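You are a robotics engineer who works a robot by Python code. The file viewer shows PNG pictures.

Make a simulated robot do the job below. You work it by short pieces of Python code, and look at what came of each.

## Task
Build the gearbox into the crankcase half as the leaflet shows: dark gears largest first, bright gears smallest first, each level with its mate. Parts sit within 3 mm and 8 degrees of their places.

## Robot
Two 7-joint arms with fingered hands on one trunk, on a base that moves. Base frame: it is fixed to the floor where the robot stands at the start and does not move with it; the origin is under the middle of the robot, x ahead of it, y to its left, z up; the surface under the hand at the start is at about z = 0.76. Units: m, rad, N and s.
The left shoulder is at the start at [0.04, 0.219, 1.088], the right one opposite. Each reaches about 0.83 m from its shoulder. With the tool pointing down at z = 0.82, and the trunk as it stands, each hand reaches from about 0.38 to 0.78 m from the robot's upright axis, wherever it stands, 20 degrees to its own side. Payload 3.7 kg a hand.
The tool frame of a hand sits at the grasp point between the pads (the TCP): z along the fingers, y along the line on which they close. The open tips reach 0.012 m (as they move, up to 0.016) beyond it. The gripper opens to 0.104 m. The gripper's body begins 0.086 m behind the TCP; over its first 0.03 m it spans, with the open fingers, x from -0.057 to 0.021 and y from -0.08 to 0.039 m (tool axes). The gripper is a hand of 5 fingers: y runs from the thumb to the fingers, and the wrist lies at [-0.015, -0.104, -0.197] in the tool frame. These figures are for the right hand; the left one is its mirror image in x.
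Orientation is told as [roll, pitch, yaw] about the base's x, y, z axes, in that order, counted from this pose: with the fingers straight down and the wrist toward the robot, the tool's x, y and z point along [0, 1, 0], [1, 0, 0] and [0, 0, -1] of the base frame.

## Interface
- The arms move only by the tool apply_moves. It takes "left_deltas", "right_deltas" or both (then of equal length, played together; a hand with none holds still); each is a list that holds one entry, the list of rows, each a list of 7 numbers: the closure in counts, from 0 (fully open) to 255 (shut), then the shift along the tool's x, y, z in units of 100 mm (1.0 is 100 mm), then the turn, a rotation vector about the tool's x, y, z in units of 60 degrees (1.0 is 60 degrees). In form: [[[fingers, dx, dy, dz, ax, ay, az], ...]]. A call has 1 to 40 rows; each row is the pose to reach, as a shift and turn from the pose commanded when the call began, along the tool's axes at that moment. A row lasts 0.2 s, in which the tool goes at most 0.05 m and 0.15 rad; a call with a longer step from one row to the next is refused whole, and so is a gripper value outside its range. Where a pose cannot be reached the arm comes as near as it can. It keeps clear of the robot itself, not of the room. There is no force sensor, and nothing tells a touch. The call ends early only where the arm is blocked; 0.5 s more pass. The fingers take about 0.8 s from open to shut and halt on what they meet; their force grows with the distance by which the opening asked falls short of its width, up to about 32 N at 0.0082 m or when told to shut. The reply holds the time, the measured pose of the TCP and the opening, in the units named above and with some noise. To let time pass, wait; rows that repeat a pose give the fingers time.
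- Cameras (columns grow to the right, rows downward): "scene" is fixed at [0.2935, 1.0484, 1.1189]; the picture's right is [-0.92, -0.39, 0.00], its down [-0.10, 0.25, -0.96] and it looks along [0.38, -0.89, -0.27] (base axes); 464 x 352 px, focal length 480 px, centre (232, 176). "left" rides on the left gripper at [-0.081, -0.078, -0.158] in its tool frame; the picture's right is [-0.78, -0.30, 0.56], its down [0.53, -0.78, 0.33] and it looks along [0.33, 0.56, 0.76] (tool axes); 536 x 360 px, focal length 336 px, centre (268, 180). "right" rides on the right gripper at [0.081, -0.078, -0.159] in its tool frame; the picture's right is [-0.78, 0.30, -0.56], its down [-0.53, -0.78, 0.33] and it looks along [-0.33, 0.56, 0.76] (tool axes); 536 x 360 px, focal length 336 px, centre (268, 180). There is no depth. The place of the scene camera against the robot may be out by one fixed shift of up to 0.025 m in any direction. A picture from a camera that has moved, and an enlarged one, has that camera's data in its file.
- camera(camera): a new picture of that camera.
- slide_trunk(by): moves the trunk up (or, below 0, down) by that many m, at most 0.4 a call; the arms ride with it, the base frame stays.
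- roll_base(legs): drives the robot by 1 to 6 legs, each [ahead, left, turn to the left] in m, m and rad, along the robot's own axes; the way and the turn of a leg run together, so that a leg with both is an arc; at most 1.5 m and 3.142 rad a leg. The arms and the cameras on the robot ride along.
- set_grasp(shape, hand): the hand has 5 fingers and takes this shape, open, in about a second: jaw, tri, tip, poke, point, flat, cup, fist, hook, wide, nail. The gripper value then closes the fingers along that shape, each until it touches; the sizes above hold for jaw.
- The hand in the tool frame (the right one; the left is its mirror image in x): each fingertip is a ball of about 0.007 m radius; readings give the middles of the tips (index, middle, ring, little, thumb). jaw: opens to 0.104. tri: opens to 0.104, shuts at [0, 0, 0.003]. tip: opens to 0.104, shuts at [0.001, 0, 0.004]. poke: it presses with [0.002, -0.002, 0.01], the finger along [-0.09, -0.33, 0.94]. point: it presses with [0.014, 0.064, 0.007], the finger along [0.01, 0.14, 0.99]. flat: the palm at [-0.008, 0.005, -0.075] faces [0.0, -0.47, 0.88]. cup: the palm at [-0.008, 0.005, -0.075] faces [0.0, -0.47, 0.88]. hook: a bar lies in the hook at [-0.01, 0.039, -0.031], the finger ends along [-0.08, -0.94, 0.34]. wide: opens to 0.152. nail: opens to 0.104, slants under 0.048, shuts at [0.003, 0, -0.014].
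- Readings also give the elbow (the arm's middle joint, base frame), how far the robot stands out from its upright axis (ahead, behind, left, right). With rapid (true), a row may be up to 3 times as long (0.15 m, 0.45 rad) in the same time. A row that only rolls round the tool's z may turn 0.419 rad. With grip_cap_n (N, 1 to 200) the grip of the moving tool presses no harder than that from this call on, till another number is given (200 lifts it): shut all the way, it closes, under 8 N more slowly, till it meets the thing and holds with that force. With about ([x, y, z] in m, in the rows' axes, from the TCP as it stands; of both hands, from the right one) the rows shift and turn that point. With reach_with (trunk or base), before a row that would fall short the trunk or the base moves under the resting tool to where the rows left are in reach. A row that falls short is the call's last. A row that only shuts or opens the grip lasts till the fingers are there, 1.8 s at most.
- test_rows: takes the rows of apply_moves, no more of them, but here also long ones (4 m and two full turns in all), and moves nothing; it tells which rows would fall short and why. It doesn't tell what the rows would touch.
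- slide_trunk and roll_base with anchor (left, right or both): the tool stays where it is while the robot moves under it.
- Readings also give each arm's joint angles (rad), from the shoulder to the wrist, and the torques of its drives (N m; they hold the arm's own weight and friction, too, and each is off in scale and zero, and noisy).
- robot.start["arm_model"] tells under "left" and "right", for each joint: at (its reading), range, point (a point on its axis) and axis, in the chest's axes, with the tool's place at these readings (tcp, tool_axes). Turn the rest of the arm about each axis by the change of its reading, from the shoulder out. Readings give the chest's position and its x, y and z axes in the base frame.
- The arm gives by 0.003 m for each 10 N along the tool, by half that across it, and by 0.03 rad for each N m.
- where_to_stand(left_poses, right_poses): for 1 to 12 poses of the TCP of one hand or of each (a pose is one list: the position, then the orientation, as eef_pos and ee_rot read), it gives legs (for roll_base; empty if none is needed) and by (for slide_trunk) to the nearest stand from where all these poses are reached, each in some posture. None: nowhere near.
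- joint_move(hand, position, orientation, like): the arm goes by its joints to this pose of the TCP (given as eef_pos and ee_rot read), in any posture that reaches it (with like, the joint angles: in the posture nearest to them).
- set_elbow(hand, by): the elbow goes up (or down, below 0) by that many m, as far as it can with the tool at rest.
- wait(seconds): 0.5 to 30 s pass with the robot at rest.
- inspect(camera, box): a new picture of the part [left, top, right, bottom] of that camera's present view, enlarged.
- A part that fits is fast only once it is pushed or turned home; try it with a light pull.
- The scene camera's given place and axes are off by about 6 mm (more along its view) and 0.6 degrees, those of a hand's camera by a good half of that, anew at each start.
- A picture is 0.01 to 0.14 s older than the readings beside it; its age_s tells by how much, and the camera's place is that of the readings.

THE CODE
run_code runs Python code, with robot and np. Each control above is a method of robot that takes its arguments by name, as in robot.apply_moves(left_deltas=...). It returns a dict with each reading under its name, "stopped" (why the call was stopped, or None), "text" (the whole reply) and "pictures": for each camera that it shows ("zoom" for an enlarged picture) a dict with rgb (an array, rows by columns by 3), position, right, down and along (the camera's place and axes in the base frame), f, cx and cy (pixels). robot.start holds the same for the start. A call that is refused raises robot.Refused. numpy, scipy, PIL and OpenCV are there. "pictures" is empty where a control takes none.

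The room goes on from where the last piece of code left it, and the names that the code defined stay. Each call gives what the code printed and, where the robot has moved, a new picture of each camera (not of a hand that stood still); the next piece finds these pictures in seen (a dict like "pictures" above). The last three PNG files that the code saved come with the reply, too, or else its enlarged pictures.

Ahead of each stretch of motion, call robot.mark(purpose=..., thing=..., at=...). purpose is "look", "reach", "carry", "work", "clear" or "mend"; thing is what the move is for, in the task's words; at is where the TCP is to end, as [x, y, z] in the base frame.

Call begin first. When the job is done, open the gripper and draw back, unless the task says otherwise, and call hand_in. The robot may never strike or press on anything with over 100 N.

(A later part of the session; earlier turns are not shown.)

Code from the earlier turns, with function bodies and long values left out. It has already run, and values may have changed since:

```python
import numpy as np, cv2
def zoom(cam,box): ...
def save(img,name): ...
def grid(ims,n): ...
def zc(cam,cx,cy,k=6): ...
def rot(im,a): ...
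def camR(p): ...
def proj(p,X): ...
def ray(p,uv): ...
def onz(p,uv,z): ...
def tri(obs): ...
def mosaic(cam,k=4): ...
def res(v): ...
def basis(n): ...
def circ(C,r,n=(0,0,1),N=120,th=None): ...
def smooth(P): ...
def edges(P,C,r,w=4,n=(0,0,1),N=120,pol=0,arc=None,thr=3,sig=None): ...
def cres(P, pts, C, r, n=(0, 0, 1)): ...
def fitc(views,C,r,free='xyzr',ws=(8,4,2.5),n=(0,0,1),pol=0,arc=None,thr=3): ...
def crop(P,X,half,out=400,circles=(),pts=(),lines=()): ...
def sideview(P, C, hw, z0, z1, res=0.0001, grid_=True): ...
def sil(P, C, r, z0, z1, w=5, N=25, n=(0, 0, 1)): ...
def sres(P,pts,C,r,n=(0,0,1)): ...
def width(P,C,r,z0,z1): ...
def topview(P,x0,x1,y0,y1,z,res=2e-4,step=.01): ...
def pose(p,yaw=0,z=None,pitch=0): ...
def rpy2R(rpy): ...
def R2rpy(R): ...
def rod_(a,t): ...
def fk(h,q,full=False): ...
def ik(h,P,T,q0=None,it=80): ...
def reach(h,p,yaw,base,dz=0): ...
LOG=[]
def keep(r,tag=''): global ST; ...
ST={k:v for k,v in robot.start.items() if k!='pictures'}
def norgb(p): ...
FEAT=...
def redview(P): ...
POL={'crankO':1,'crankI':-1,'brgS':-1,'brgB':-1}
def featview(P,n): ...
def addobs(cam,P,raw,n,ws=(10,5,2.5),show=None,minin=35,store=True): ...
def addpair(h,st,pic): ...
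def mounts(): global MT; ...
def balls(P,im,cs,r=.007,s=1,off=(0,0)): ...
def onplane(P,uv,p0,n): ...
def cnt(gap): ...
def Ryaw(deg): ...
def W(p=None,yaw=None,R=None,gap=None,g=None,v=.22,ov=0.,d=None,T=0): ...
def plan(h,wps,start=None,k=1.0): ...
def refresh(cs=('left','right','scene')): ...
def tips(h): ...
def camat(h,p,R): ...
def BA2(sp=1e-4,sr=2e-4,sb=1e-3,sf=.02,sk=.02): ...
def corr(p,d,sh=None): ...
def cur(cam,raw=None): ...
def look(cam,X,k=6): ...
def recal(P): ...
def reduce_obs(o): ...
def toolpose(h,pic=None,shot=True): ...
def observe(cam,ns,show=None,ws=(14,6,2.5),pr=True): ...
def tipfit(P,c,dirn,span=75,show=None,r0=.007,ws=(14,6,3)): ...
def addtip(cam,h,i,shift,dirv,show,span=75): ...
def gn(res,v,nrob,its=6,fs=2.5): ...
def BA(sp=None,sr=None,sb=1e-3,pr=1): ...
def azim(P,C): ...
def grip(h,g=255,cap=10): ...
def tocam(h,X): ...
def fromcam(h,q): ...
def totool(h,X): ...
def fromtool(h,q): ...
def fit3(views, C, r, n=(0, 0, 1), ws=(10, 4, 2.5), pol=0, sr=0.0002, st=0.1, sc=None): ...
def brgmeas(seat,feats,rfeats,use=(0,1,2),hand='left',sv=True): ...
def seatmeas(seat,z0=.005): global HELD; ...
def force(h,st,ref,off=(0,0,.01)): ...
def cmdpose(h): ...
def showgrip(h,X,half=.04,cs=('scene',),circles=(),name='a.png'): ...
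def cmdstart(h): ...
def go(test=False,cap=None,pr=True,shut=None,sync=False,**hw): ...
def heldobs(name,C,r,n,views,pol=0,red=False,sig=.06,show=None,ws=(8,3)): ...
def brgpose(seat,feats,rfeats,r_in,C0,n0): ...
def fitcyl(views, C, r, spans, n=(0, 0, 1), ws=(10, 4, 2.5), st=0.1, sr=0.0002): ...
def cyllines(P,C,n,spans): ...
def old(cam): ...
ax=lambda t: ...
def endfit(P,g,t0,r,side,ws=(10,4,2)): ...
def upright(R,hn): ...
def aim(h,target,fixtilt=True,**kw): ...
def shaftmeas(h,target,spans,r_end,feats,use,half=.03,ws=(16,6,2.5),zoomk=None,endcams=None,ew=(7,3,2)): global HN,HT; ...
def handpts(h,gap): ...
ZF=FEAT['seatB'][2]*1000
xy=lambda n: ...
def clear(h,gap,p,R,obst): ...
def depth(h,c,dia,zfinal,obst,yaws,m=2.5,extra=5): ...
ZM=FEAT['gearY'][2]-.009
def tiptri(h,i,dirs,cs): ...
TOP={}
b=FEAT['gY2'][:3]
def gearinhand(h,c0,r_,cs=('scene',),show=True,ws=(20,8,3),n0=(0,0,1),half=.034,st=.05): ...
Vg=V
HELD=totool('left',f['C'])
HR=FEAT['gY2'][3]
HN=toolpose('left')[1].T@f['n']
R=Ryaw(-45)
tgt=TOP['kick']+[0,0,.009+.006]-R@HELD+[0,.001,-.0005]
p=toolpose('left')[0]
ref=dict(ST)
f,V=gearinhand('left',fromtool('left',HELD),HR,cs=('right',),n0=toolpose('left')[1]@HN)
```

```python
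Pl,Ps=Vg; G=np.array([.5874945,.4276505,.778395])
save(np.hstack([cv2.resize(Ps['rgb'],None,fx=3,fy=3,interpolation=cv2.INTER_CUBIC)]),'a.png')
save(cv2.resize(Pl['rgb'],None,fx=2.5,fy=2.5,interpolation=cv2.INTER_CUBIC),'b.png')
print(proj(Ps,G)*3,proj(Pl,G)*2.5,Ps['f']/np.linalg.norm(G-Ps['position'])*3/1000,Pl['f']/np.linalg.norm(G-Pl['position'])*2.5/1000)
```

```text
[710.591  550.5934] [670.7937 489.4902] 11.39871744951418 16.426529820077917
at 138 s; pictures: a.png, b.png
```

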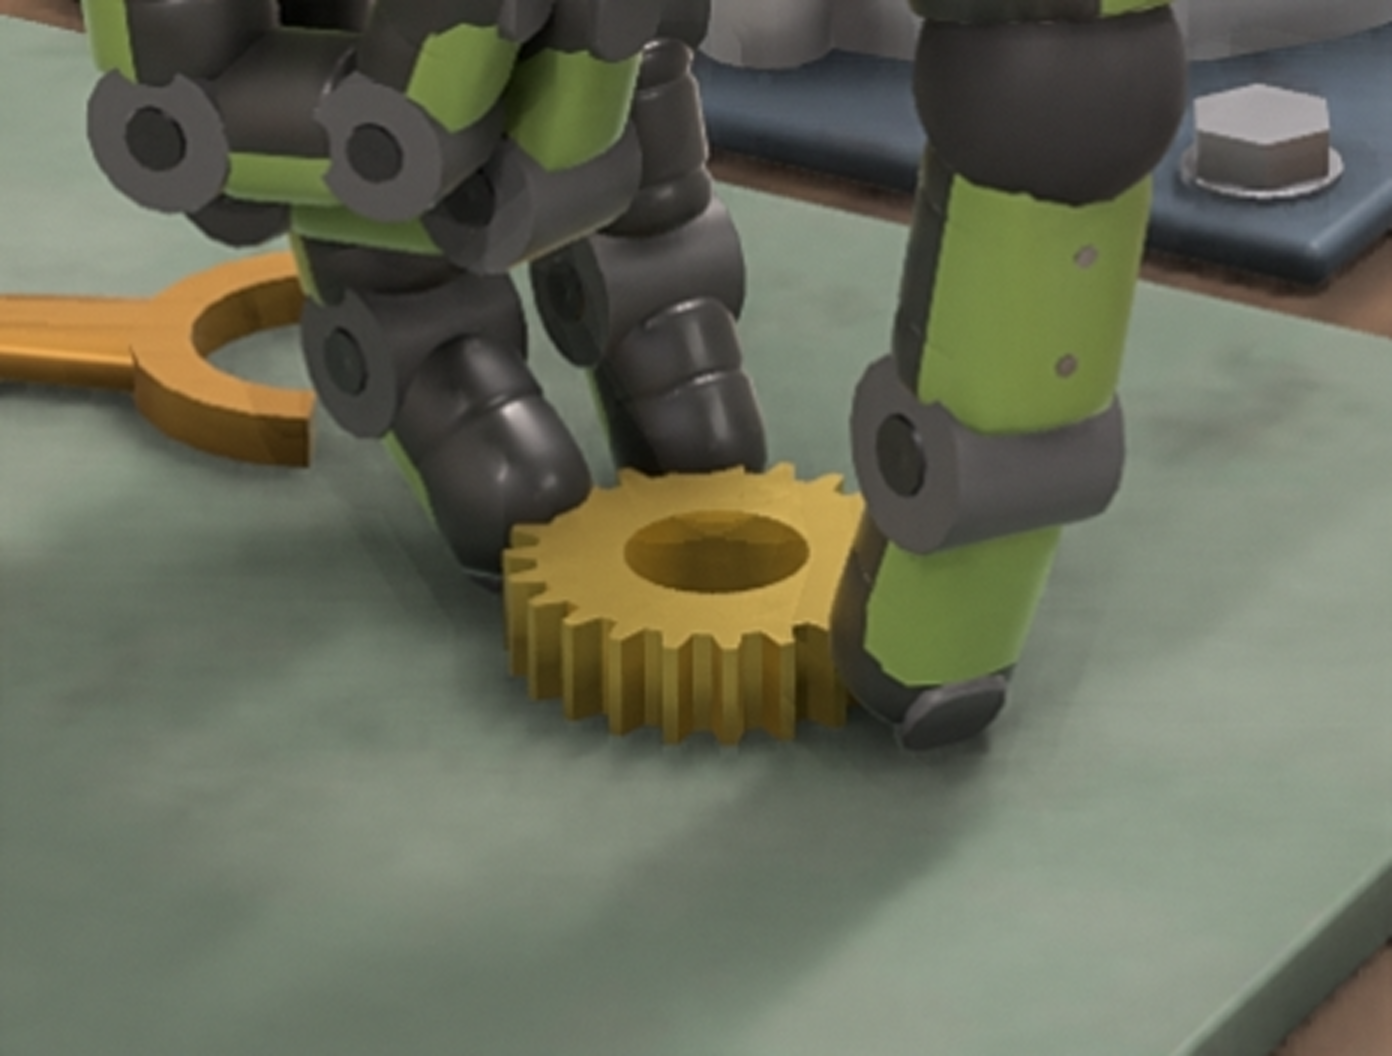

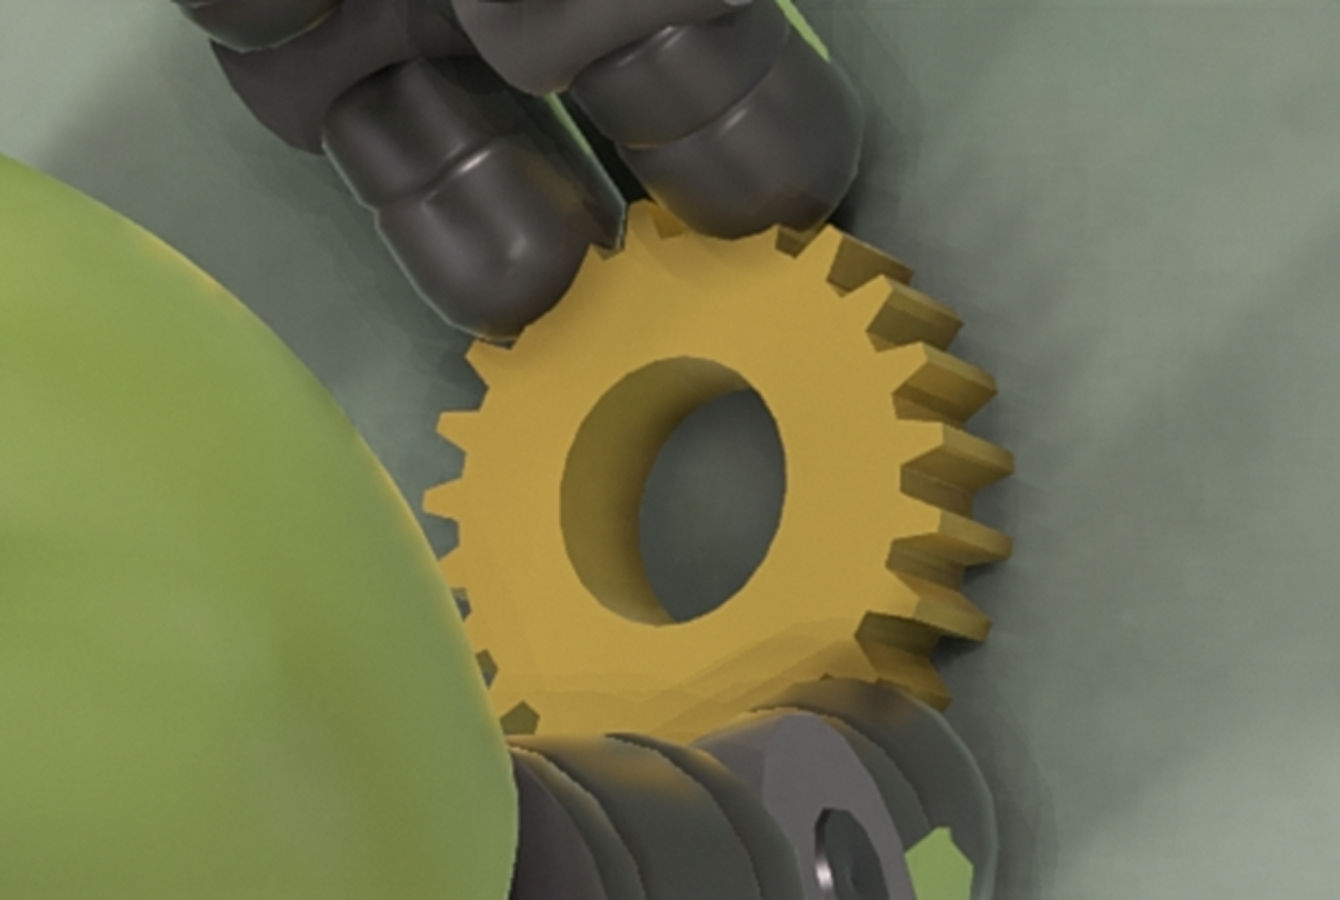

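```python
import inspect as _ins
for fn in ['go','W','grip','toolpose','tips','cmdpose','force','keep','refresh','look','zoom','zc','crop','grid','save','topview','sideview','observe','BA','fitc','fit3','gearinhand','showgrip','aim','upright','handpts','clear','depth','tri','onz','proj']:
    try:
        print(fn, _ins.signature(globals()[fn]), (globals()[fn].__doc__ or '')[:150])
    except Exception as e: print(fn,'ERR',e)
print(ST['text'] if 'text' in ST else ST.keys())
print({k:np.round(np.array(v)*1000,1).tolist() for k,v in FEAT.items()})
```

```text
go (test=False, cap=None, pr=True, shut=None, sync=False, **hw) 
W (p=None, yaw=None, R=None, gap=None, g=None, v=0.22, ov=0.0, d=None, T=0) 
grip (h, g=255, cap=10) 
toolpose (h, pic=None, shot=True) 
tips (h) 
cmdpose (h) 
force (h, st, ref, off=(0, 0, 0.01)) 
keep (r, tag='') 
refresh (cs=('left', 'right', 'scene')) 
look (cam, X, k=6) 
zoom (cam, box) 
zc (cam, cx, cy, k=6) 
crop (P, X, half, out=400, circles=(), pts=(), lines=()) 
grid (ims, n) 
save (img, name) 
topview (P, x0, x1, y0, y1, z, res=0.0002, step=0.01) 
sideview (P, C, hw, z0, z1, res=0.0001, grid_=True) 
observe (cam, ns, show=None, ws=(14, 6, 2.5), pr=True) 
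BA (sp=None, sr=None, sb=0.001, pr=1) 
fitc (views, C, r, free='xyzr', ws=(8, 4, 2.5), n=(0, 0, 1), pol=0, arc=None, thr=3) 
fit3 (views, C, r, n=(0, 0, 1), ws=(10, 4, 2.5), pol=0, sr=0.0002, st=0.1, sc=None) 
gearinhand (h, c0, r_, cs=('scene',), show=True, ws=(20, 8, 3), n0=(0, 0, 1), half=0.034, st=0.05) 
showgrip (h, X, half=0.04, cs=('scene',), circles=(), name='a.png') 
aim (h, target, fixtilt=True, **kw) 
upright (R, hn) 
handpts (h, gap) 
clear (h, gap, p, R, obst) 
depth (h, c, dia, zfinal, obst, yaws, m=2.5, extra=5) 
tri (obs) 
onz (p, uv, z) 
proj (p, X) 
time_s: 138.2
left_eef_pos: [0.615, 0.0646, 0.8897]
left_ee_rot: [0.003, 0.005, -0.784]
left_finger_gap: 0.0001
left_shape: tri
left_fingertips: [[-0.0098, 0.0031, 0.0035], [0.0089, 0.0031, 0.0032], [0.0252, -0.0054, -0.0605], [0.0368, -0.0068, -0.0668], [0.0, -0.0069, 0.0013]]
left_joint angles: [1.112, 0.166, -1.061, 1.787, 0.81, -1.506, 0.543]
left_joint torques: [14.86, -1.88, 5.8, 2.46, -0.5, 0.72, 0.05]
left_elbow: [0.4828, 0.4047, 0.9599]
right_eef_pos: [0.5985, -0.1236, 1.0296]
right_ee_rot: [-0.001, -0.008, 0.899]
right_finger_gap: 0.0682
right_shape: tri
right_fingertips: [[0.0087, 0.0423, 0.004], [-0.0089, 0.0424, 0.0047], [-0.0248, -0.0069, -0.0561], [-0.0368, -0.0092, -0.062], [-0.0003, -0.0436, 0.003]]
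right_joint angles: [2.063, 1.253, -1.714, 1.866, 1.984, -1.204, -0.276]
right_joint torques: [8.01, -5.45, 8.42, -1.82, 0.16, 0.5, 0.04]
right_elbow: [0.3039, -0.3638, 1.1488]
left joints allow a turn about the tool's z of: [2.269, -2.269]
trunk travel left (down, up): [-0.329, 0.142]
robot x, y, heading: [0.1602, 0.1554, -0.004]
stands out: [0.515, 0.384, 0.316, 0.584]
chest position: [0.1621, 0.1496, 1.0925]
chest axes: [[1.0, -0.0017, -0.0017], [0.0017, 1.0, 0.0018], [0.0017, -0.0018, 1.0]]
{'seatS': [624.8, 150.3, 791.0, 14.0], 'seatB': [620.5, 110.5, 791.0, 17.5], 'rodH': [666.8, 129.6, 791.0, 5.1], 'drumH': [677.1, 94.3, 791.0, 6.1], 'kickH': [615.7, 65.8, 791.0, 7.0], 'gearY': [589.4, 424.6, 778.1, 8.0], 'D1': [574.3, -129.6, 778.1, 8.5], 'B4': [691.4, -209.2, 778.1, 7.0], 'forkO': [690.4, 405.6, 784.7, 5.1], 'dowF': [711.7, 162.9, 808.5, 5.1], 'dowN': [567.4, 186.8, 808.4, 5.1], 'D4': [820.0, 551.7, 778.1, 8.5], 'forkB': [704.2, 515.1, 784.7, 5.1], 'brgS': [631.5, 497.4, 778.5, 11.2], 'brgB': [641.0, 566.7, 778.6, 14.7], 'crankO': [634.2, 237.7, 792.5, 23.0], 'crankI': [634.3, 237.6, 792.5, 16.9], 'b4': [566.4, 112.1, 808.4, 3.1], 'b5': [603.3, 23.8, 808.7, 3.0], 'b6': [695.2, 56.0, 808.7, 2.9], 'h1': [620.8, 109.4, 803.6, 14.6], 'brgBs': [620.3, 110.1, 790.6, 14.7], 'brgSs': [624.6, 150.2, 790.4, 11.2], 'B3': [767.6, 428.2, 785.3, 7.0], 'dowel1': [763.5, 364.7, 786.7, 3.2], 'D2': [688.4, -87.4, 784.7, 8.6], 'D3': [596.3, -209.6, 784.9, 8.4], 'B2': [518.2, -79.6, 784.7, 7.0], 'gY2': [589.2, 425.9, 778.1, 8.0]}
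at 138 s; pictures: none, as the robot has not moved
```

```python
import dis, types
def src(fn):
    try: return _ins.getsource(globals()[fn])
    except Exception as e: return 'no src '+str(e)
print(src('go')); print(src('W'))
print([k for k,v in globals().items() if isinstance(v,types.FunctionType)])
refresh(('left','right','scene'))
print(type(seen), seen.keys())
```

```text
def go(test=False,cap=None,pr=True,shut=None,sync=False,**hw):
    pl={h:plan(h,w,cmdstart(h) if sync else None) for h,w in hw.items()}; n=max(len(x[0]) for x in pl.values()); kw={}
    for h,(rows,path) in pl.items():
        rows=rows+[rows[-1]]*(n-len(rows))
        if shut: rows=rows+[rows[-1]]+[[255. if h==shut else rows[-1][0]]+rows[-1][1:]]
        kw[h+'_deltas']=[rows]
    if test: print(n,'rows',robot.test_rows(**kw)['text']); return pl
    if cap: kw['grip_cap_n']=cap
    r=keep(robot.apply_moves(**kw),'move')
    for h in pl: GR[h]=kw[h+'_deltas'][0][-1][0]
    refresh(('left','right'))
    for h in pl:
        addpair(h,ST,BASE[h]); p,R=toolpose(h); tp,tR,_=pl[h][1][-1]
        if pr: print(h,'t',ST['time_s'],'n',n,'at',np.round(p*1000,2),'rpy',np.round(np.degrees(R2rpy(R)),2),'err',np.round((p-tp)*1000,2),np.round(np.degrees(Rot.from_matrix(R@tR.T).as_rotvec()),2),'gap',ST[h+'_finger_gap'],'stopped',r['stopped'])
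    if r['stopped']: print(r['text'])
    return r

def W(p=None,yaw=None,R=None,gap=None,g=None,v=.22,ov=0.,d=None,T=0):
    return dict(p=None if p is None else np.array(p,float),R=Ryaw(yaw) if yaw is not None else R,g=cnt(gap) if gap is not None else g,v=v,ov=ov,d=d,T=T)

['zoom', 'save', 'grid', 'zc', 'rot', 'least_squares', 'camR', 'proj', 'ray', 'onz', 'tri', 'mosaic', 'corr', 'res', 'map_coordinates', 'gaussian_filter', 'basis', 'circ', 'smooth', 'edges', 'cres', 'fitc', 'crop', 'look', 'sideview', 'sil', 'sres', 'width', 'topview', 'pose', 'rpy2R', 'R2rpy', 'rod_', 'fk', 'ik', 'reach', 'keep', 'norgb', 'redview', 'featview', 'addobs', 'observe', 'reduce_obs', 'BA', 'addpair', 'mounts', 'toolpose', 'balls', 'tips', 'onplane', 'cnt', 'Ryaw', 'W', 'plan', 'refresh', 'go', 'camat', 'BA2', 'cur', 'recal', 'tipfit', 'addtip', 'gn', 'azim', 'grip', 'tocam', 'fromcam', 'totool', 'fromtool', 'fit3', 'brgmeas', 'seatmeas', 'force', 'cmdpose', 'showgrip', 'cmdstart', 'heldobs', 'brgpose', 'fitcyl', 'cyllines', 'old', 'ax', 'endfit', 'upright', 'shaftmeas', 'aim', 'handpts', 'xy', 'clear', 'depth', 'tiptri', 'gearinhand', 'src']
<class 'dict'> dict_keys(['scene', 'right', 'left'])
at 138 s; pictures: none, as the robot has not moved
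```

```python
for c in ['scene','left','right']:
    r=robot.camera(camera=c); P=r['pictures'][c]
    from PIL import Image
    im=Image.fromarray(P['rgb']).resize((P['rgb'].shape[1]*2,P['rgb'].shape[0]*2),Image.LANCZOS); im.save(f'{c}.png')
```

```text
at 138 s; pictures: scene.png, left.png, right.png
```

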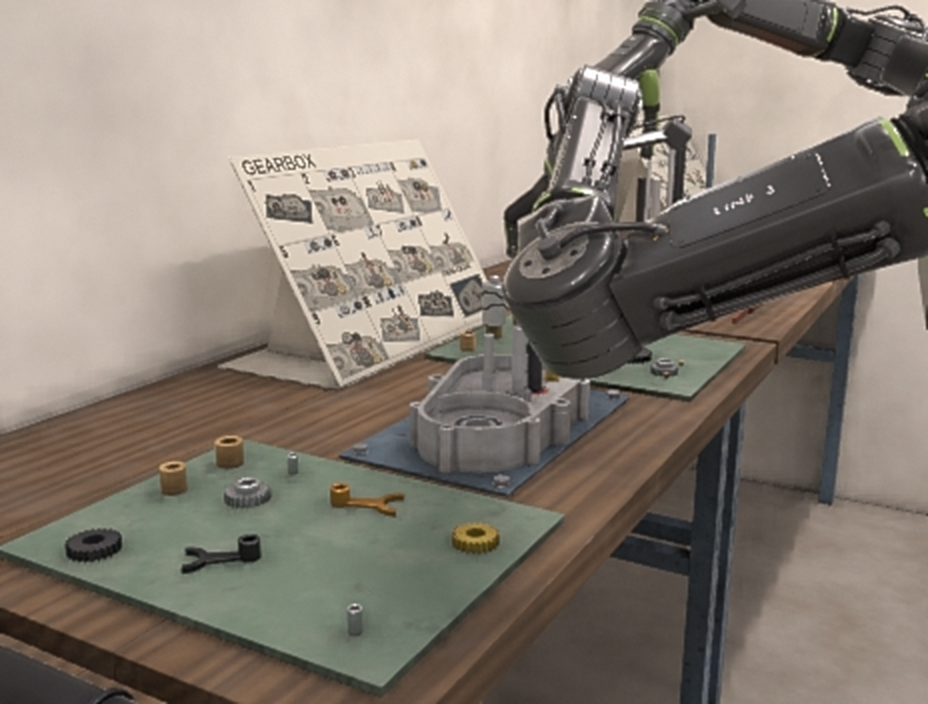

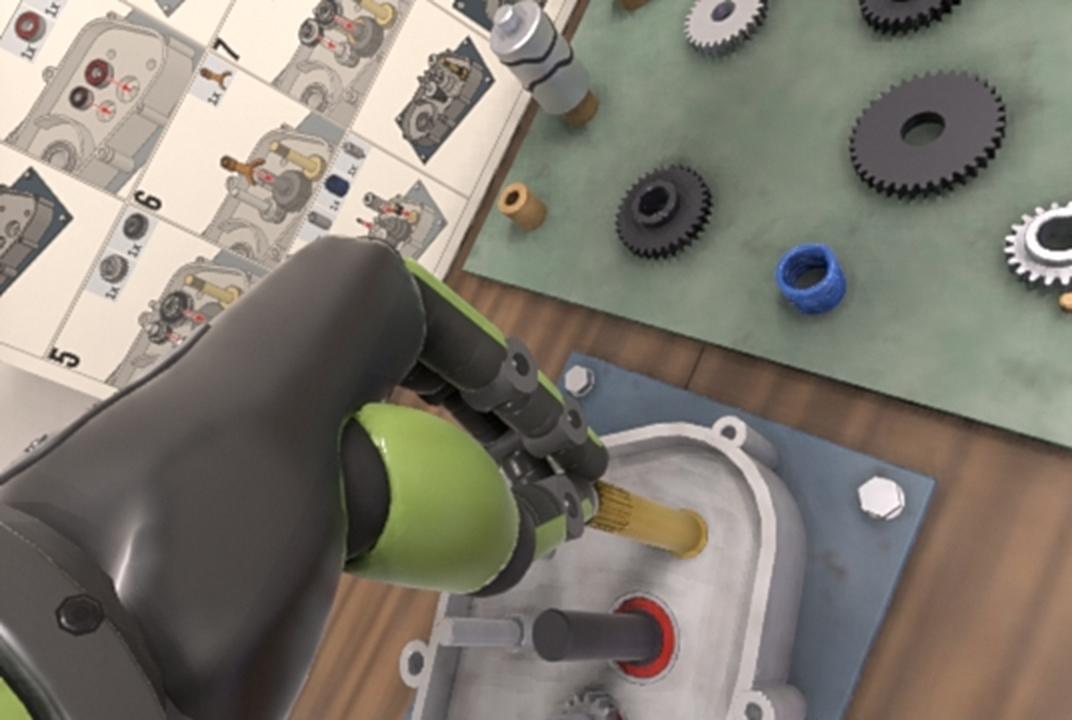

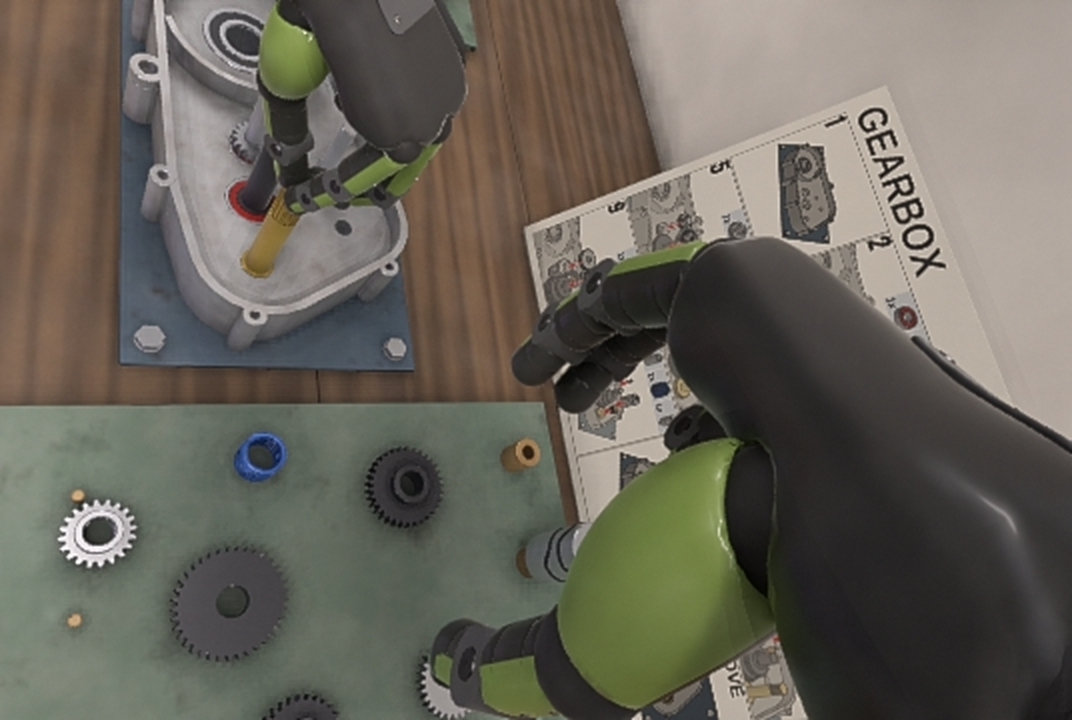

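```python
for i,(tag,r) in enumerate(LOG):
    if 'left_fingertips' not in r: continue
    f=np.array(r['left_fingertips'])[[0,1,4]]*1000
    print(i,tag,r['time_s'],np.round(np.array(r['left_eef_pos'])*1000,1),'gap %.1f'%(r['left_finger_gap']*1000),np.round(f,1).tolist())
```

```text
0 base 2.1 [ 617.4  527.7 1036.8] gap 103.8 [[-6.2, 57.6, 3.5], [11.6, 59.1, 4.3], [0.3, -58.9, 2.0]]
1 tri 3.0 [ 616.4  526.5 1037.4] gap 102.2 [[-8.1, 58.4, 3.4], [8.6, 59.1, 3.5], [0.3, -58.9, 2.0]]
2 tri 3.9 [ 616.6  526.6 1037.4] gap 102.2 [[-8.1, 58.4, 3.4], [8.6, 59.1, 3.5], [-0.3, -59.7, 1.1]]
3 move 7.5 [630.4 496.5 807.3] gap 45.7 [[-8.8, 30.0, 3.9], [8.2, 30.6, 3.9], [0.0, -30.4, 3.5]]
4 move 8.7 [630.2 499.9 779.8] gap 34.4 [[-9.2, 24.4, 3.8], [8.2, 25.2, 3.8], [-0.1, -26.2, 2.4]]
5 grip 10.0 [630.2 500.1 779.6] gap 20.9 [[-9.6, 16.2, 3.5], [9.4, 17.7, 3.8], [-0.1, -19.1, 3.6]]
6 move 14.3 [622.8 149.  810.7] gap 20.2 [[-9.6, 16.2, 3.5], [9.4, 17.7, 3.8], [-0.1, -19.1, 3.6]]
7 move 15.2 [625.3 150.9 805.7] gap 18.0 [[-7.3, 13.2, 4.2], [9.3, 14.6, 3.9], [-0.9, -14.8, 2.0]]
8 move 16.2 [623.1 152.  804.8] gap 37.6 [[-9.0, 26.2, 4.0], [9.2, 24.3, 4.4], [0.7, -25.9, 3.6]]
9 move 18.5 [630.2 149.2 804.1] gap 4.3 [[-8.8, 9.7, 3.8], [8.4, 10.2, 4.6], [-0.9, -6.4, 2.7]]
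10 move 20.0 [636.  144.4 804.9] gap 7.5 [[-8.8, 9.7, 3.8], [8.6, 11.1, 4.1], [-1.0, -10.4, 3.1]]
11 move 21.8 [630.  148.5 802.1] gap 7.6 [[-8.8, 9.7, 3.8], [8.6, 11.1, 4.1], [-0.2, -6.5, 1.0]]
12 move 23.8 [639.4 136.5 815.8] gap 9.6 [[-9.5, 10.7, 4.1], [8.6, 11.1, 4.1], [-1.4, -12.1, 1.9]]
13 move 25.7 [637.5 137.2 810.1] gap 7.8 [[-9.5, 10.7, 4.1], [8.6, 11.1, 4.1], [0.2, -13.6, 3.4]]
14 move 26.9 [642.4 135.1 810.5] gap 9.1 [[-8.8, 12.7, 4.2], [8.6, 11.1, 4.1], [-0.2, -15.7, 3.7]]
15 move 28.1 [643.1 133.5 807.9] gap 9.3 [[-8.8, 12.7, 4.2], [8.6, 11.1, 4.1], [-0.4, -12.2, 3.2]]
16 move 32.9 [637.5 566.5 789.8] gap 46.2 [[-8.5, 30.2, 4.0], [8.9, 29.9, 4.3], [1.5, -32.1, 2.9]]
17 move 34.6 [643.5 567.  780. ] gap 37.6 [[-8.9, 24.3, 3.2], [9.7, 25.1, 3.0], [-1.9, -21.7, 2.5]]
18 move 39.9 [618.4 112.9 808.8] gap 31.5 [[-9.1, 23.5, 4.4], [9.8, 22.5, 3.2], [-0.5, -20.2, 3.9]]
19 move 40.7 [618.8 110.4 805.6] gap 31.5 [[-9.1, 23.5, 4.4], [9.8, 22.5, 3.2], [-0.5, -20.2, 3.9]]
20 move 41.4 [618.1 111.9 802.6] gap 31.5 [[-9.1, 23.5, 4.4], [9.8, 22.5, 3.2], [-0.5, -20.2, 3.9]]
21 move 42.3 [619.7 113.  801.3] gap 31.1 [[-8.5, 22.3, 4.6], [8.9, 22.1, 4.5], [-1.5, -23.1, 2.7]]
22 move 44.1 [619.  111.4 802.3] gap 41.0 [[-9.3, 27.7, 4.1], [7.8, 28.7, 4.2], [-0.7, -27.5, 3.0]]
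23 move 46.5 [635.1 102.8 805.6] gap 42.8 [[-9.3, 27.7, 4.1], [7.8, 28.7, 4.2], [-0.5, -28.7, 2.5]]
24 move 50.2 [825.6 370.5 842.8] gap 36.3 [[-8.5, 24.8, 3.3], [8.6, 25.1, 4.3], [0.5, -25.5, 3.2]]
25 grip 51.7 [825.8 370.2 843.3] gap 8.5 [[-8.4, 8.5, 4.1], [8.5, 12.2, 4.5], [-0.1, -14.7, 3.1]]
26 move 53.6 [826.5 372.  893.6] gap 8.7 [[-8.2, 8.3, 3.3], [8.5, 12.2, 4.5], [0.2, -13.4, 3.5]]
27 move 57.4 [620.2 107.5 876.3] gap 10.1 [[-8.7, 7.8, 2.9], [8.5, 12.2, 4.5], [0.5, -12.8, 3.4]]
28 move 58.5 [621.2 109.7 867.2] gap 10.1 [[-8.7, 7.8, 2.9], [8.5, 12.2, 4.5], [0.5, -12.8, 3.4]]
29 move 60.0 [617.6 109.5 858.7] gap 10.0 [[-8.7, 7.8, 2.9], [8.5, 12.2, 4.5], [0.5, -12.8, 3.4]]
30 move 61.2 [619.3 111.8 841.2] gap 10.1 [[-8.7, 7.8, 2.9], [8.5, 12.2, 4.5], [0.5, -12.8, 3.4]]
31 move 63.5 [617.3 110.1 893.5] gap 35.4 [[-8.9, 23.7, 4.3], [8.7, 24.0, 3.7], [-0.2, -24.7, 2.6]]
32 move 67.8 [834.3 440.2 857.8] gap 35.4 [[-8.9, 23.7, 4.3], [8.7, 24.0, 3.7], [-0.2, -24.7, 2.6]]
33 grip 69.5 [834.4 440.2 857.9] gap 6.9 [[-9.3, 8.5, 3.5], [8.6, 11.2, 4.3], [0.5, -15.0, 3.1]]
34 move 75.3 [623.9 151.  888.2] gap 5.9 [[-9.6, 7.4, 3.6], [8.4, 10.2, 3.9], [-0.1, -10.6, 3.1]]
35 move 76.3 [624.9 148.6 881.7] gap 5.6 [[-9.0, 7.8, 4.3], [8.4, 10.2, 3.9], [-0.1, -10.6, 3.1]]
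36 move 78.0 [623.4 150.  872.5] gap 5.6 [[-9.0, 7.8, 4.3], [8.4, 10.2, 3.9], [-0.1, -10.6, 3.1]]
37 move 79.3 [623.6 151.1 854.4] gap 5.6 [[-9.0, 7.8, 4.3], [8.4, 10.2, 3.9], [-0.1, -10.6, 3.1]]
38 move 82.0 [624.5 150.6 910. ] gap 34.1 [[-8.2, 24.1, 3.9], [8.5, 24.4, 4.0], [0.5, -24.0, 2.9]]
39 move 85.0 [ 599.4  378.2 1030.8] gap 48.4 [[-9.4, 31.9, 4.5], [8.9, 32.9, 4.0], [0.1, -33.0, 3.3]]
40 grip 87.1 [ 599.7  378.2 1030.7] gap 48.4 [[-9.4, 31.9, 4.5], [8.9, 32.9, 4.0], [0.1, -33.0, 3.3]]
41 move 91.4 [ 598.2  380.3 1030.4] gap 48.4 [[-9.4, 31.9, 4.5], [8.9, 32.9, 4.0], [0.1, -33.0, 3.3]]
42 move 92.7 [ 598.3  380.3 1030.4] gap 48.4 [[-9.4, 31.9, 4.5], [8.9, 32.9, 4.0], [0.1, -33.0, 3.3]]
43 move 94.3 [ 598.3  380.3 1030.4] gap 48.4 [[-9.4, 31.9, 4.5], [8.9, 32.9, 4.0], [0.1, -33.0, 3.3]]
44 move 95.6 [ 598.   380.2 1030.6] gap 48.4 [[-9.4, 31.9, 4.5], [8.9, 32.9, 4.0], [0.1, -33.0, 3.3]]
45 move 98.1 [ 598.2  380.4 1030.6] gap 48.4 [[-9.4, 31.9, 4.5], [8.9, 32.9, 4.0], [0.1, -33.0, 3.3]]
46 move 101.8 [ 598.9  378.9 1030.9] gap 48.4 [[-9.4, 31.9, 4.5], [8.9, 32.9, 4.0], [0.1, -33.0, 3.3]]
47 grip 103.9 [ 598.9  378.9 1030.9] gap 48.4 [[-9.4, 31.9, 4.5], [8.9, 32.9, 4.0], [0.1, -33.0, 3.3]]
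48 move 108.7 [ 599.3  379.7 1031.2] gap 48.4 [[-9.4, 31.9, 4.5], [8.9, 32.9, 4.0], [0.1, -33.0, 3.3]]
49 move 110.1 [ 599.4  379.8 1031.2] gap 48.4 [[-9.4, 31.9, 4.5], [8.9, 32.9, 4.0], [0.1, -33.0, 3.3]]
50 move 111.7 [ 599.5  379.7 1031.1] gap 48.4 [[-9.4, 31.9, 4.5], [8.9, 32.9, 4.0], [0.1, -33.0, 3.3]]
51 move 113.2 [ 599.3  379.8 1031.2] gap 48.4 [[-9.4, 31.9, 4.5], [8.9, 32.9, 4.0], [0.1, -33.0, 3.3]]
52 move 115.6 [ 599.5  379.8 1031.1] gap 48.4 [[-9.4, 31.9, 4.5], [8.9, 32.9, 4.0], [0.1, -33.0, 3.3]]
53 move 117.9 [586.7 423.7 785.9] gap 48.1 [[-9.2, 31.6, 4.4], [9.3, 31.3, 3.7], [0.5, -31.7, 2.7]]
54 move 120.4 [589.3 425.7 780.6] gap 26.0 [[-9.0, 20.2, 4.6], [9.1, 19.6, 4.1], [-0.4, -21.4, 3.1]]
55 move 125.8 [616.1  66.5 891.1] gap 0.1 [[-8.5, 3.3, 4.0], [9.4, 3.9, 2.8], [-0.2, -5.1, 2.2]]
56 move 130.2 [590.3 425.7 789.8] gap 45.7 [[-8.9, 30.0, 3.4], [7.6, 30.1, 3.8], [1.0, -30.9, 2.6]]
57 move 131.5 [588.2 425.8 779.8] gap 34.9 [[-8.0, 23.3, 3.2], [9.3, 22.7, 3.4], [0.5, -25.3, 2.5]]
58 grip 132.5 [588.2 425.7 780.3] gap 24.7 [[-9.1, 17.0, 4.2], [8.1, 20.2, 3.8], [-0.3, -23.1, 3.2]]
59 move 133.7 [588.  428.1 790.8] gap 22.1 [[-9.1, 18.2, 4.0], [7.8, 21.5, 3.5], [0.1, -22.1, 2.4]]
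60 move 138.2 [615.   64.6 889.7] gap 0.1 [[-9.8, 3.1, 3.5], [8.9, 3.1, 3.2], [0.0, -6.9, 1.3]]
at 138 s; pictures: none, as the robot has not moved
```

```python
refresh()
P=cur('scene'); X=onz(P,(238,266),0.7781); print(X)
Z=look('scene',X,6)
f=fitc([Z],X,.008,free='xy',ws=(14,6,2.5)); print(f['C']*1000,f['med'],f['inl'])
FEAT['gY3']=np.r_[f['C'],.008]
save(grid([crop(Z,f['C'],.035,800,[(f['C'],.008),(f['C'],.01825),(f['C']-[0,0,.009],.01825)]),crop(Z,f['C'],.035,800)],2),'a.png')
print(ZM, ZF, POL)
```

```text
[0.5588 0.425  0.7781]
[558.4612 426.3871 778.1   ] 0.10347044705954433 [120]
0.769128891015756 791.0850918191965 {'crankO': 1, 'crankI': -1, 'brgS': -1, 'brgB': -1, 'brgBs': -1, 'brgSs': -1}
at 138 s; pictures: a.png
```

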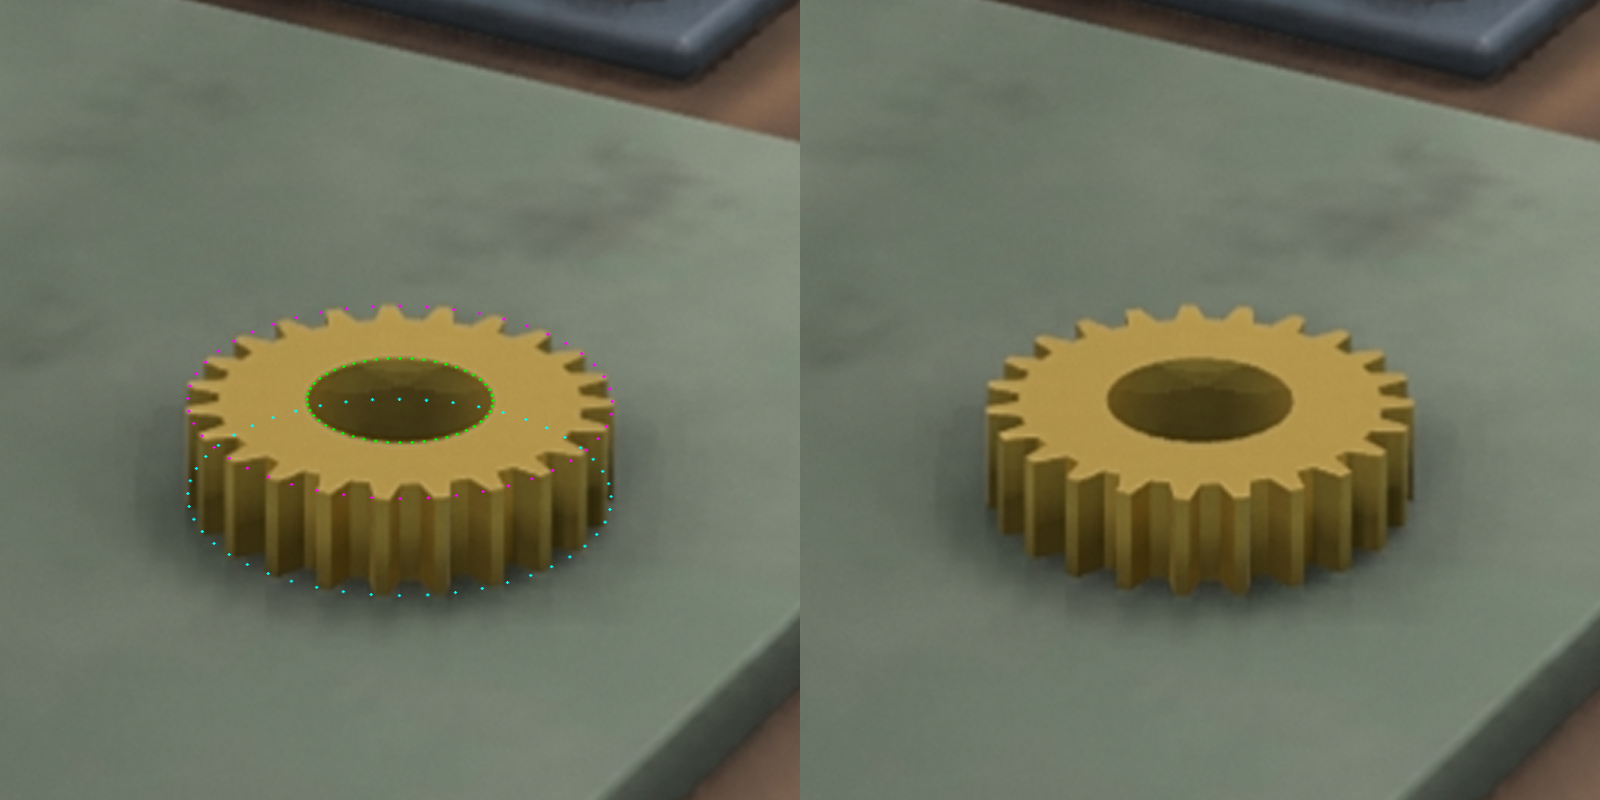

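```python
def haspic(v):
    if isinstance(v,dict) and 'rgb' in v: return True
    return False
L=[]
for k,v in list(globals().items()):
    if haspic(v): L.append((k,v.get('cam'),v.get('t'),v['rgb'].shape))
    elif isinstance(v,(list,tuple)) and len(v) and all(haspic(x) for x in v): L+= [(k+'[%d]'%i,x.get('cam'),x.get('t'),x['rgb'].shape) for i,x in enumerate(v)]
print(L)
```

```text
[('v', None, None, (360, 536, 3)), ('zs[0]', None, None, (352, 464, 3)), ('zs[1]', None, None, (352, 464, 3)), ('zs[2]', None, None, (352, 464, 3)), ('zs[3]', None, None, (352, 464, 3)), ('zs[4]', None, None, (352, 464, 3)), ('zs[5]', None, None, (352, 464, 3)), ('Rr', None, None, (1440, 2144, 3)), ('Sc', None, None, (1408, 1856, 3)), ('P', None, None, (352, 464, 3)), ('z1', None, None, (352, 464, 3)), ('z2[0]', None, None, (360, 536, 3)), ('z2[1]', None, None, (360, 536, 3)), ('z2[2]', None, None, (360, 536, 3)), ('z2[3]', None, None, (360, 536, 3)), ('HZ', None, None, (352, 464, 3)), ('HP', None, None, (352, 464, 3)), ('P1', 'scene', 10.0, (352, 464, 3)), ('P2', None, None, (1408, 1856, 3)), ('a', None, None, (360, 536, 3)), ('Pb0', 'left', 8.7, (360, 536, 3)), ('Pgrip', 'left', 10.0, (360, 536, 3)), ('V[0]', 'left', 138.2, (360, 536, 3)), ('V[1]', 'right', 138.2, (360, 536, 3)), ('d', None, None, (360, 536, 3)), ('Q', 'scene', 40.7, (352, 464, 3)), ('b_', None, None, (352, 464, 3)), ('zl[0]', None, None, (360, 536, 3)), ('zl[1]', None, None, (360, 536, 3)), ('zl[2]', None, None, (360, 536, 3)), ('Vg[0]', 'left', 132.5, (360, 536, 3)), ('Vg[1]', 'scene', 132.5, (352, 464, 3)), ('Pl', 'left', 132.5, (360, 536, 3)), ('Ps', 'scene', 132.5, (352, 464, 3)), ('Z', 'scene', 138.2, (352, 464, 3))]
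at 138 s; pictures: none, as the robot has not moved
```

```python
ims=[cv2.resize(P_['rgb'],(900,int(900*P_['rgb'].shape[0]/P_['rgb'].shape[1])),interpolation=cv2.INTER_CUBIC) for P_ in (Vg[0],Vg[1],Pl,Ps)]
H=max(i.shape[0] for i in ims); ims=[np.pad(i,((0,H-i.shape[0]),(0,0),(0,0))) for i in ims]
save(grid(ims,2),'a.png')
```

```text
at 138 s; pictures: a.png
```

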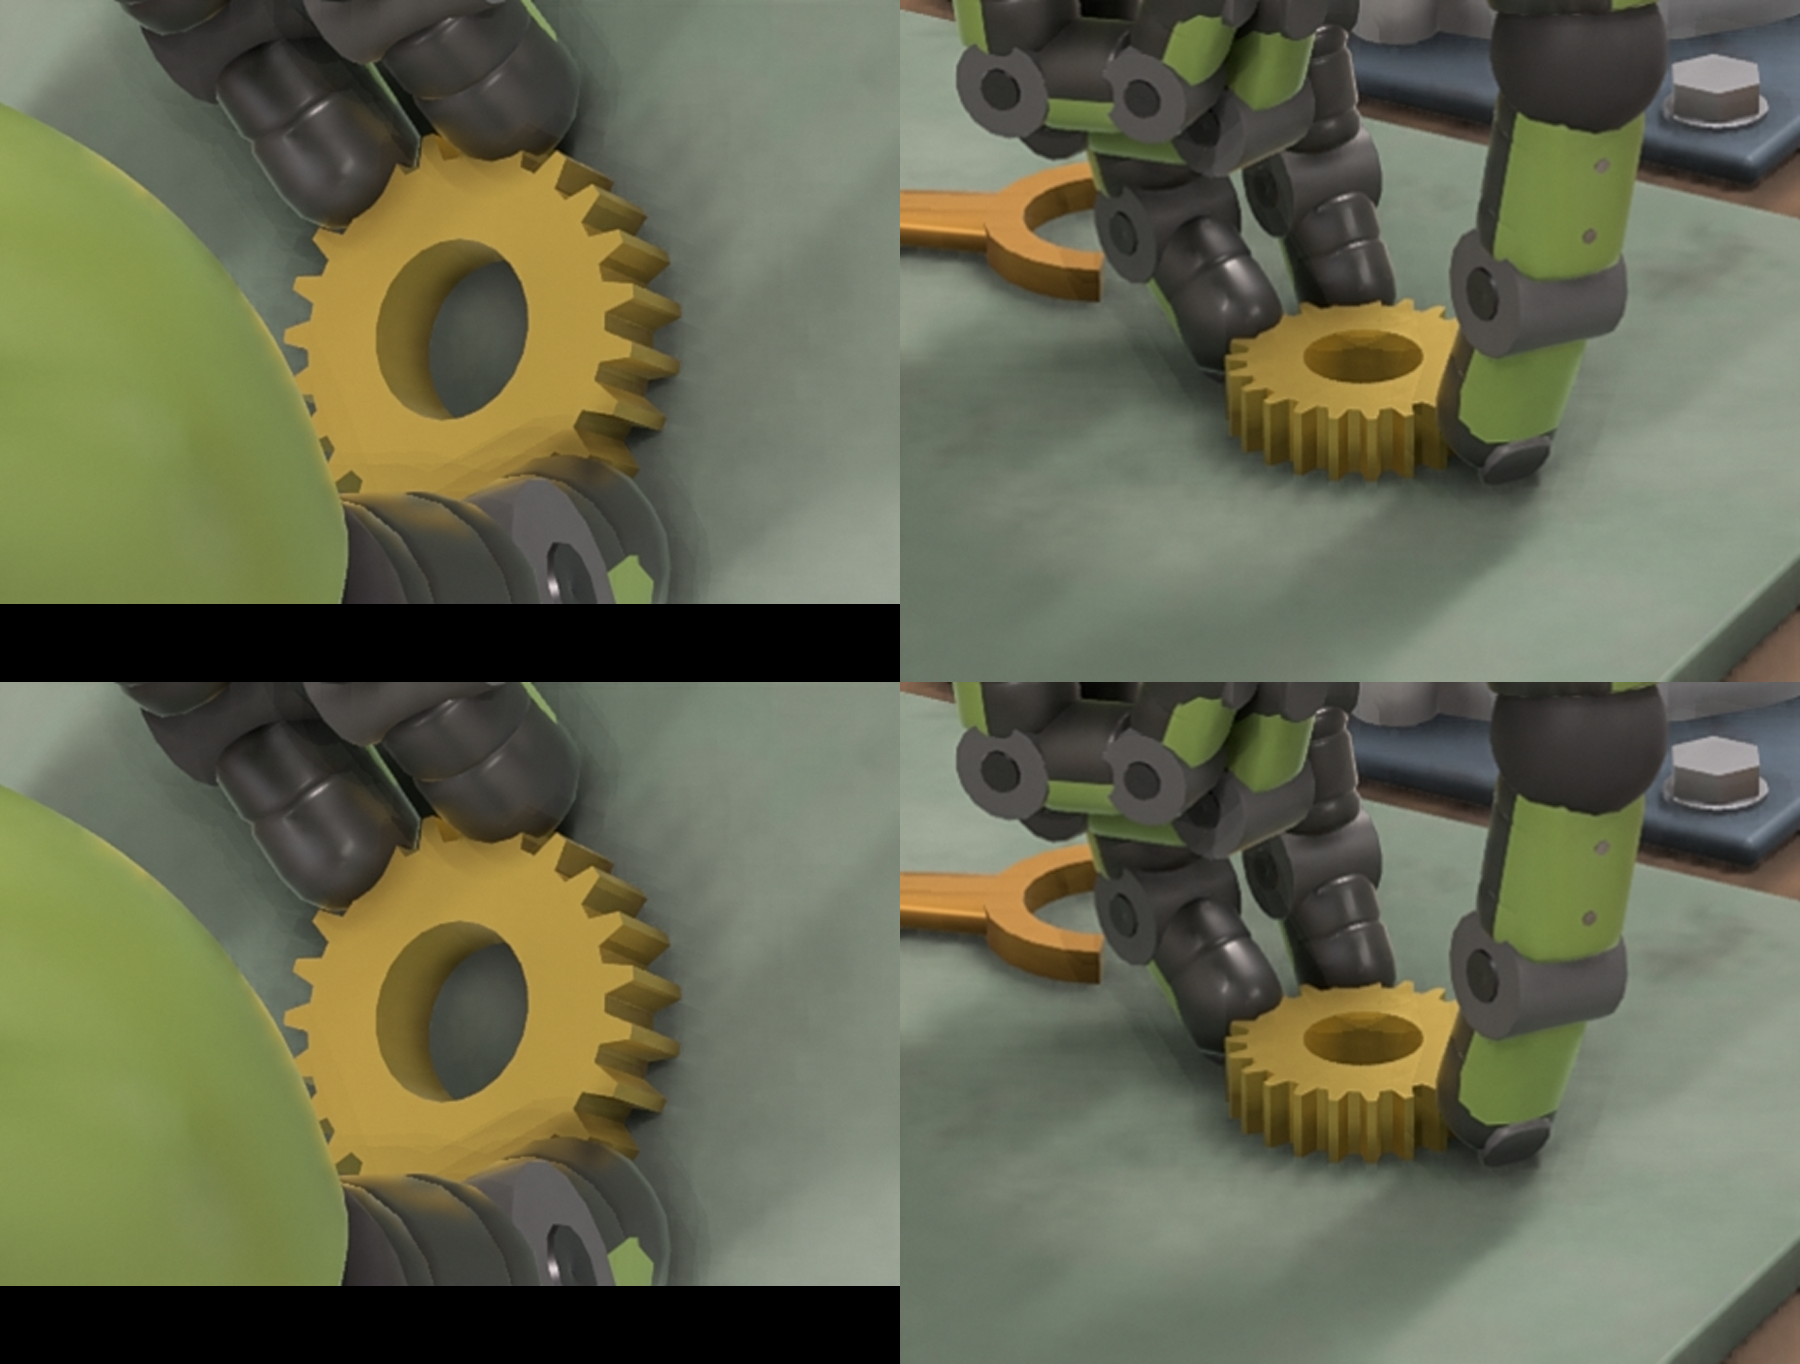

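```python
Zc=look('scene',[.52,.36,ZM],6)
save(grid([topview(Zc,.49,.59,.32,.43,ZM,res=1.2e-4),],1),'a.png')
save(cv2.resize(Zc['rgb'],None,fx=2.5,fy=2.5,interpolation=cv2.INTER_CUBIC),'b.png')
```

```text
at 138 s; pictures: a.png, b.png
```

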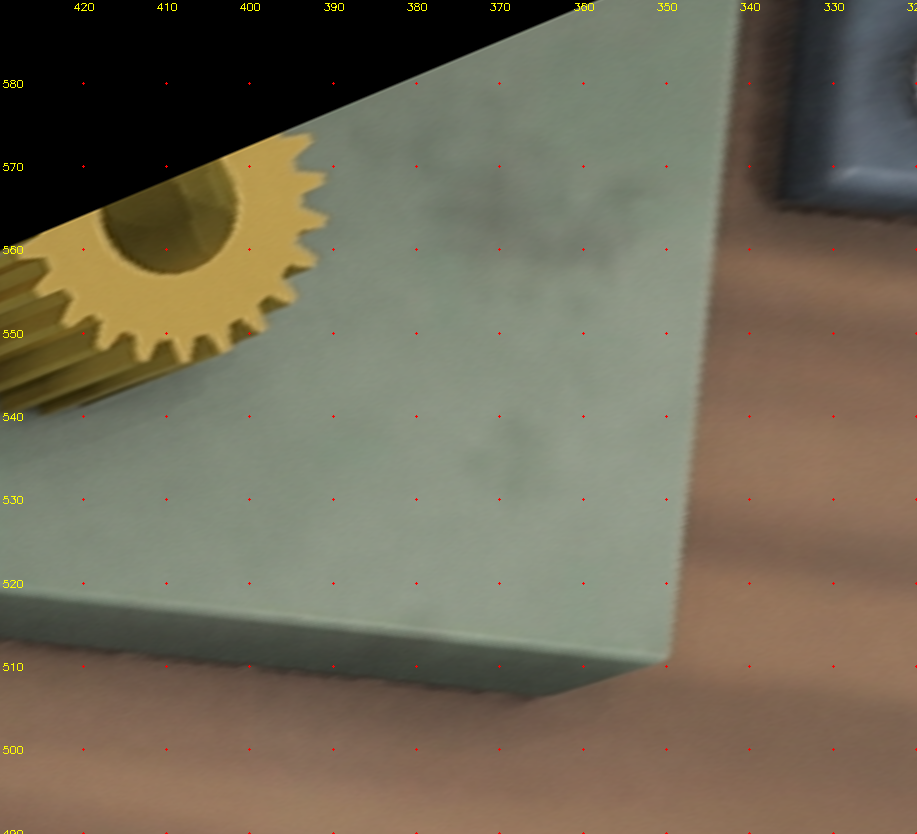

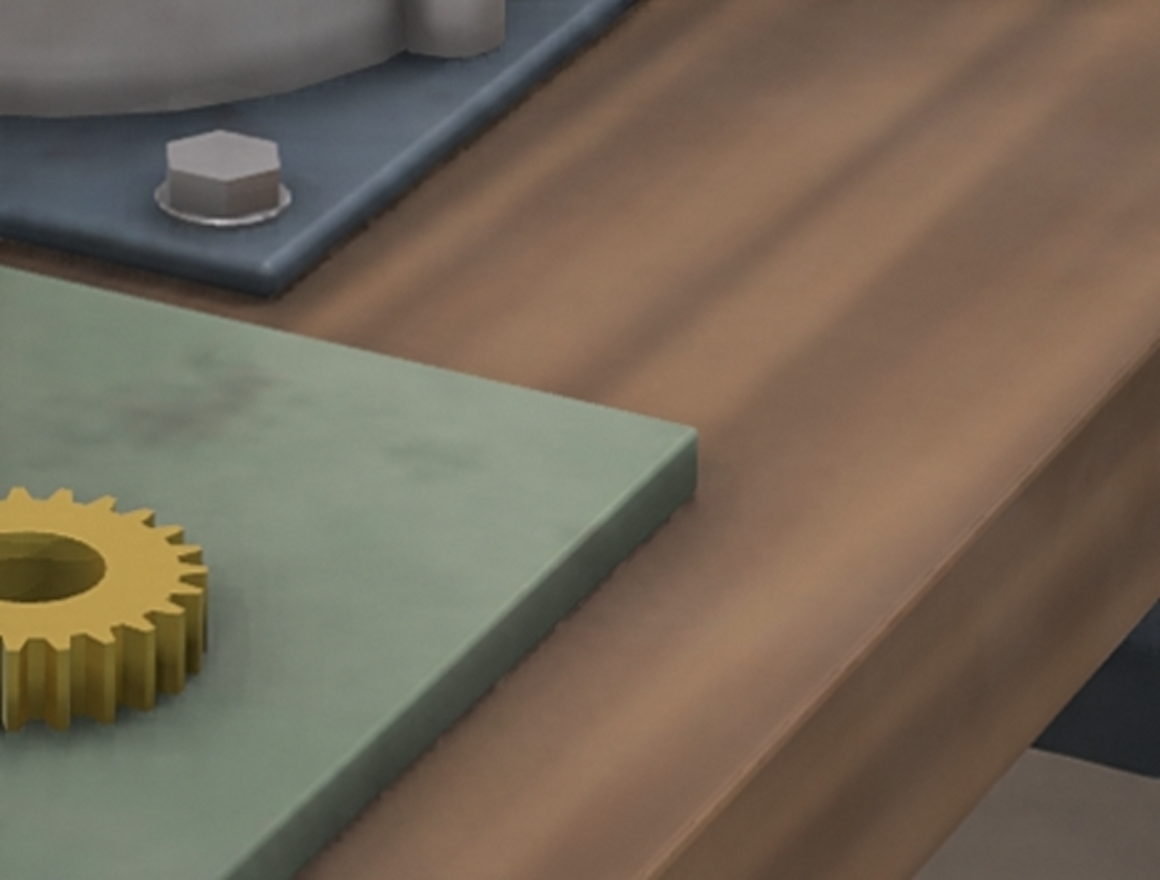

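```python
CL=np.array([.5104,.3496]); bis=np.radians(39)
gY=FEAT['gY3'][:3]; Rg=Ryaw(-62); off=Rg@np.array([0,.0012,0])
pt=np.r_[gY[:2]-off[:2],ZM+.0135]
p,R=toolpose('left')
wl=[W(d=[0,0,.03],v=.15),W(np.r_[pt[:2],.87],R=Rg,gap=.046,ov=.5,v=.28),W(pt,v=.14,ov=.25)]
pl=go(left=wl,test=True,sync=True)
print(np.round([np.r_[q[0]*1000,q[2]] for q in pl['left'][1]],0))
```

```text
17 rows every row is in reach
left fingertips at the last pose, as now bent (base frame): [[0.552, 0.42, 0.778], [0.568, 0.429, 0.779], [0.577, 0.444, 0.843], [0.588, 0.451, 0.849], [0.556, 0.433, 0.78]]
[[614.  65. 902. 255.]
 [613.  70. 917. 253.]
 [610.  88. 917. 248.]
 [606. 118. 913. 238.]
 [600. 156. 907. 227.]
 [593. 199. 901. 213.]
 [586. 245. 895. 199.]
 [579. 291. 889. 185.]
 [572. 335. 883. 171.]
 [566. 373. 878. 159.]
 [562. 403. 873. 150.]
 [559. 422. 869. 144.]
 [558. 427. 854. 142.]
 [558. 427. 832. 142.]
 [558. 427. 809. 142.]
 [558. 427. 790. 142.]
 [558. 427. 783. 142.]]
at 138 s; pictures: scene
```

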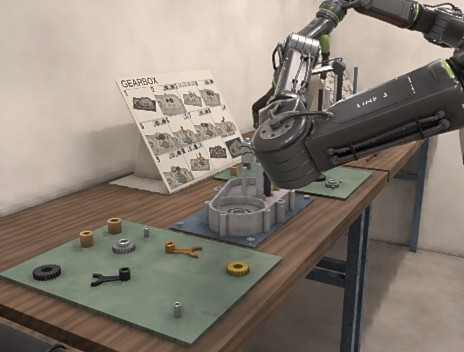

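```python
robot.mark(purpose='mend',thing='yellow gear',at=[float(x) for x in pt])
go(left=wl,sync=True)
V=showgrip('left',gY,.04,circles=[(gY,.008)])
```

```text
left t 142.0 n 17 at [557.01 427.31 780.36] rpy [  0.06  -0.32 -61.92] err [-0.89 -0.14 -2.27] [-0.26 -0.2   0.08] gap 0.046 stopped None
at 142 s; pictures: scene, left, a.png
```

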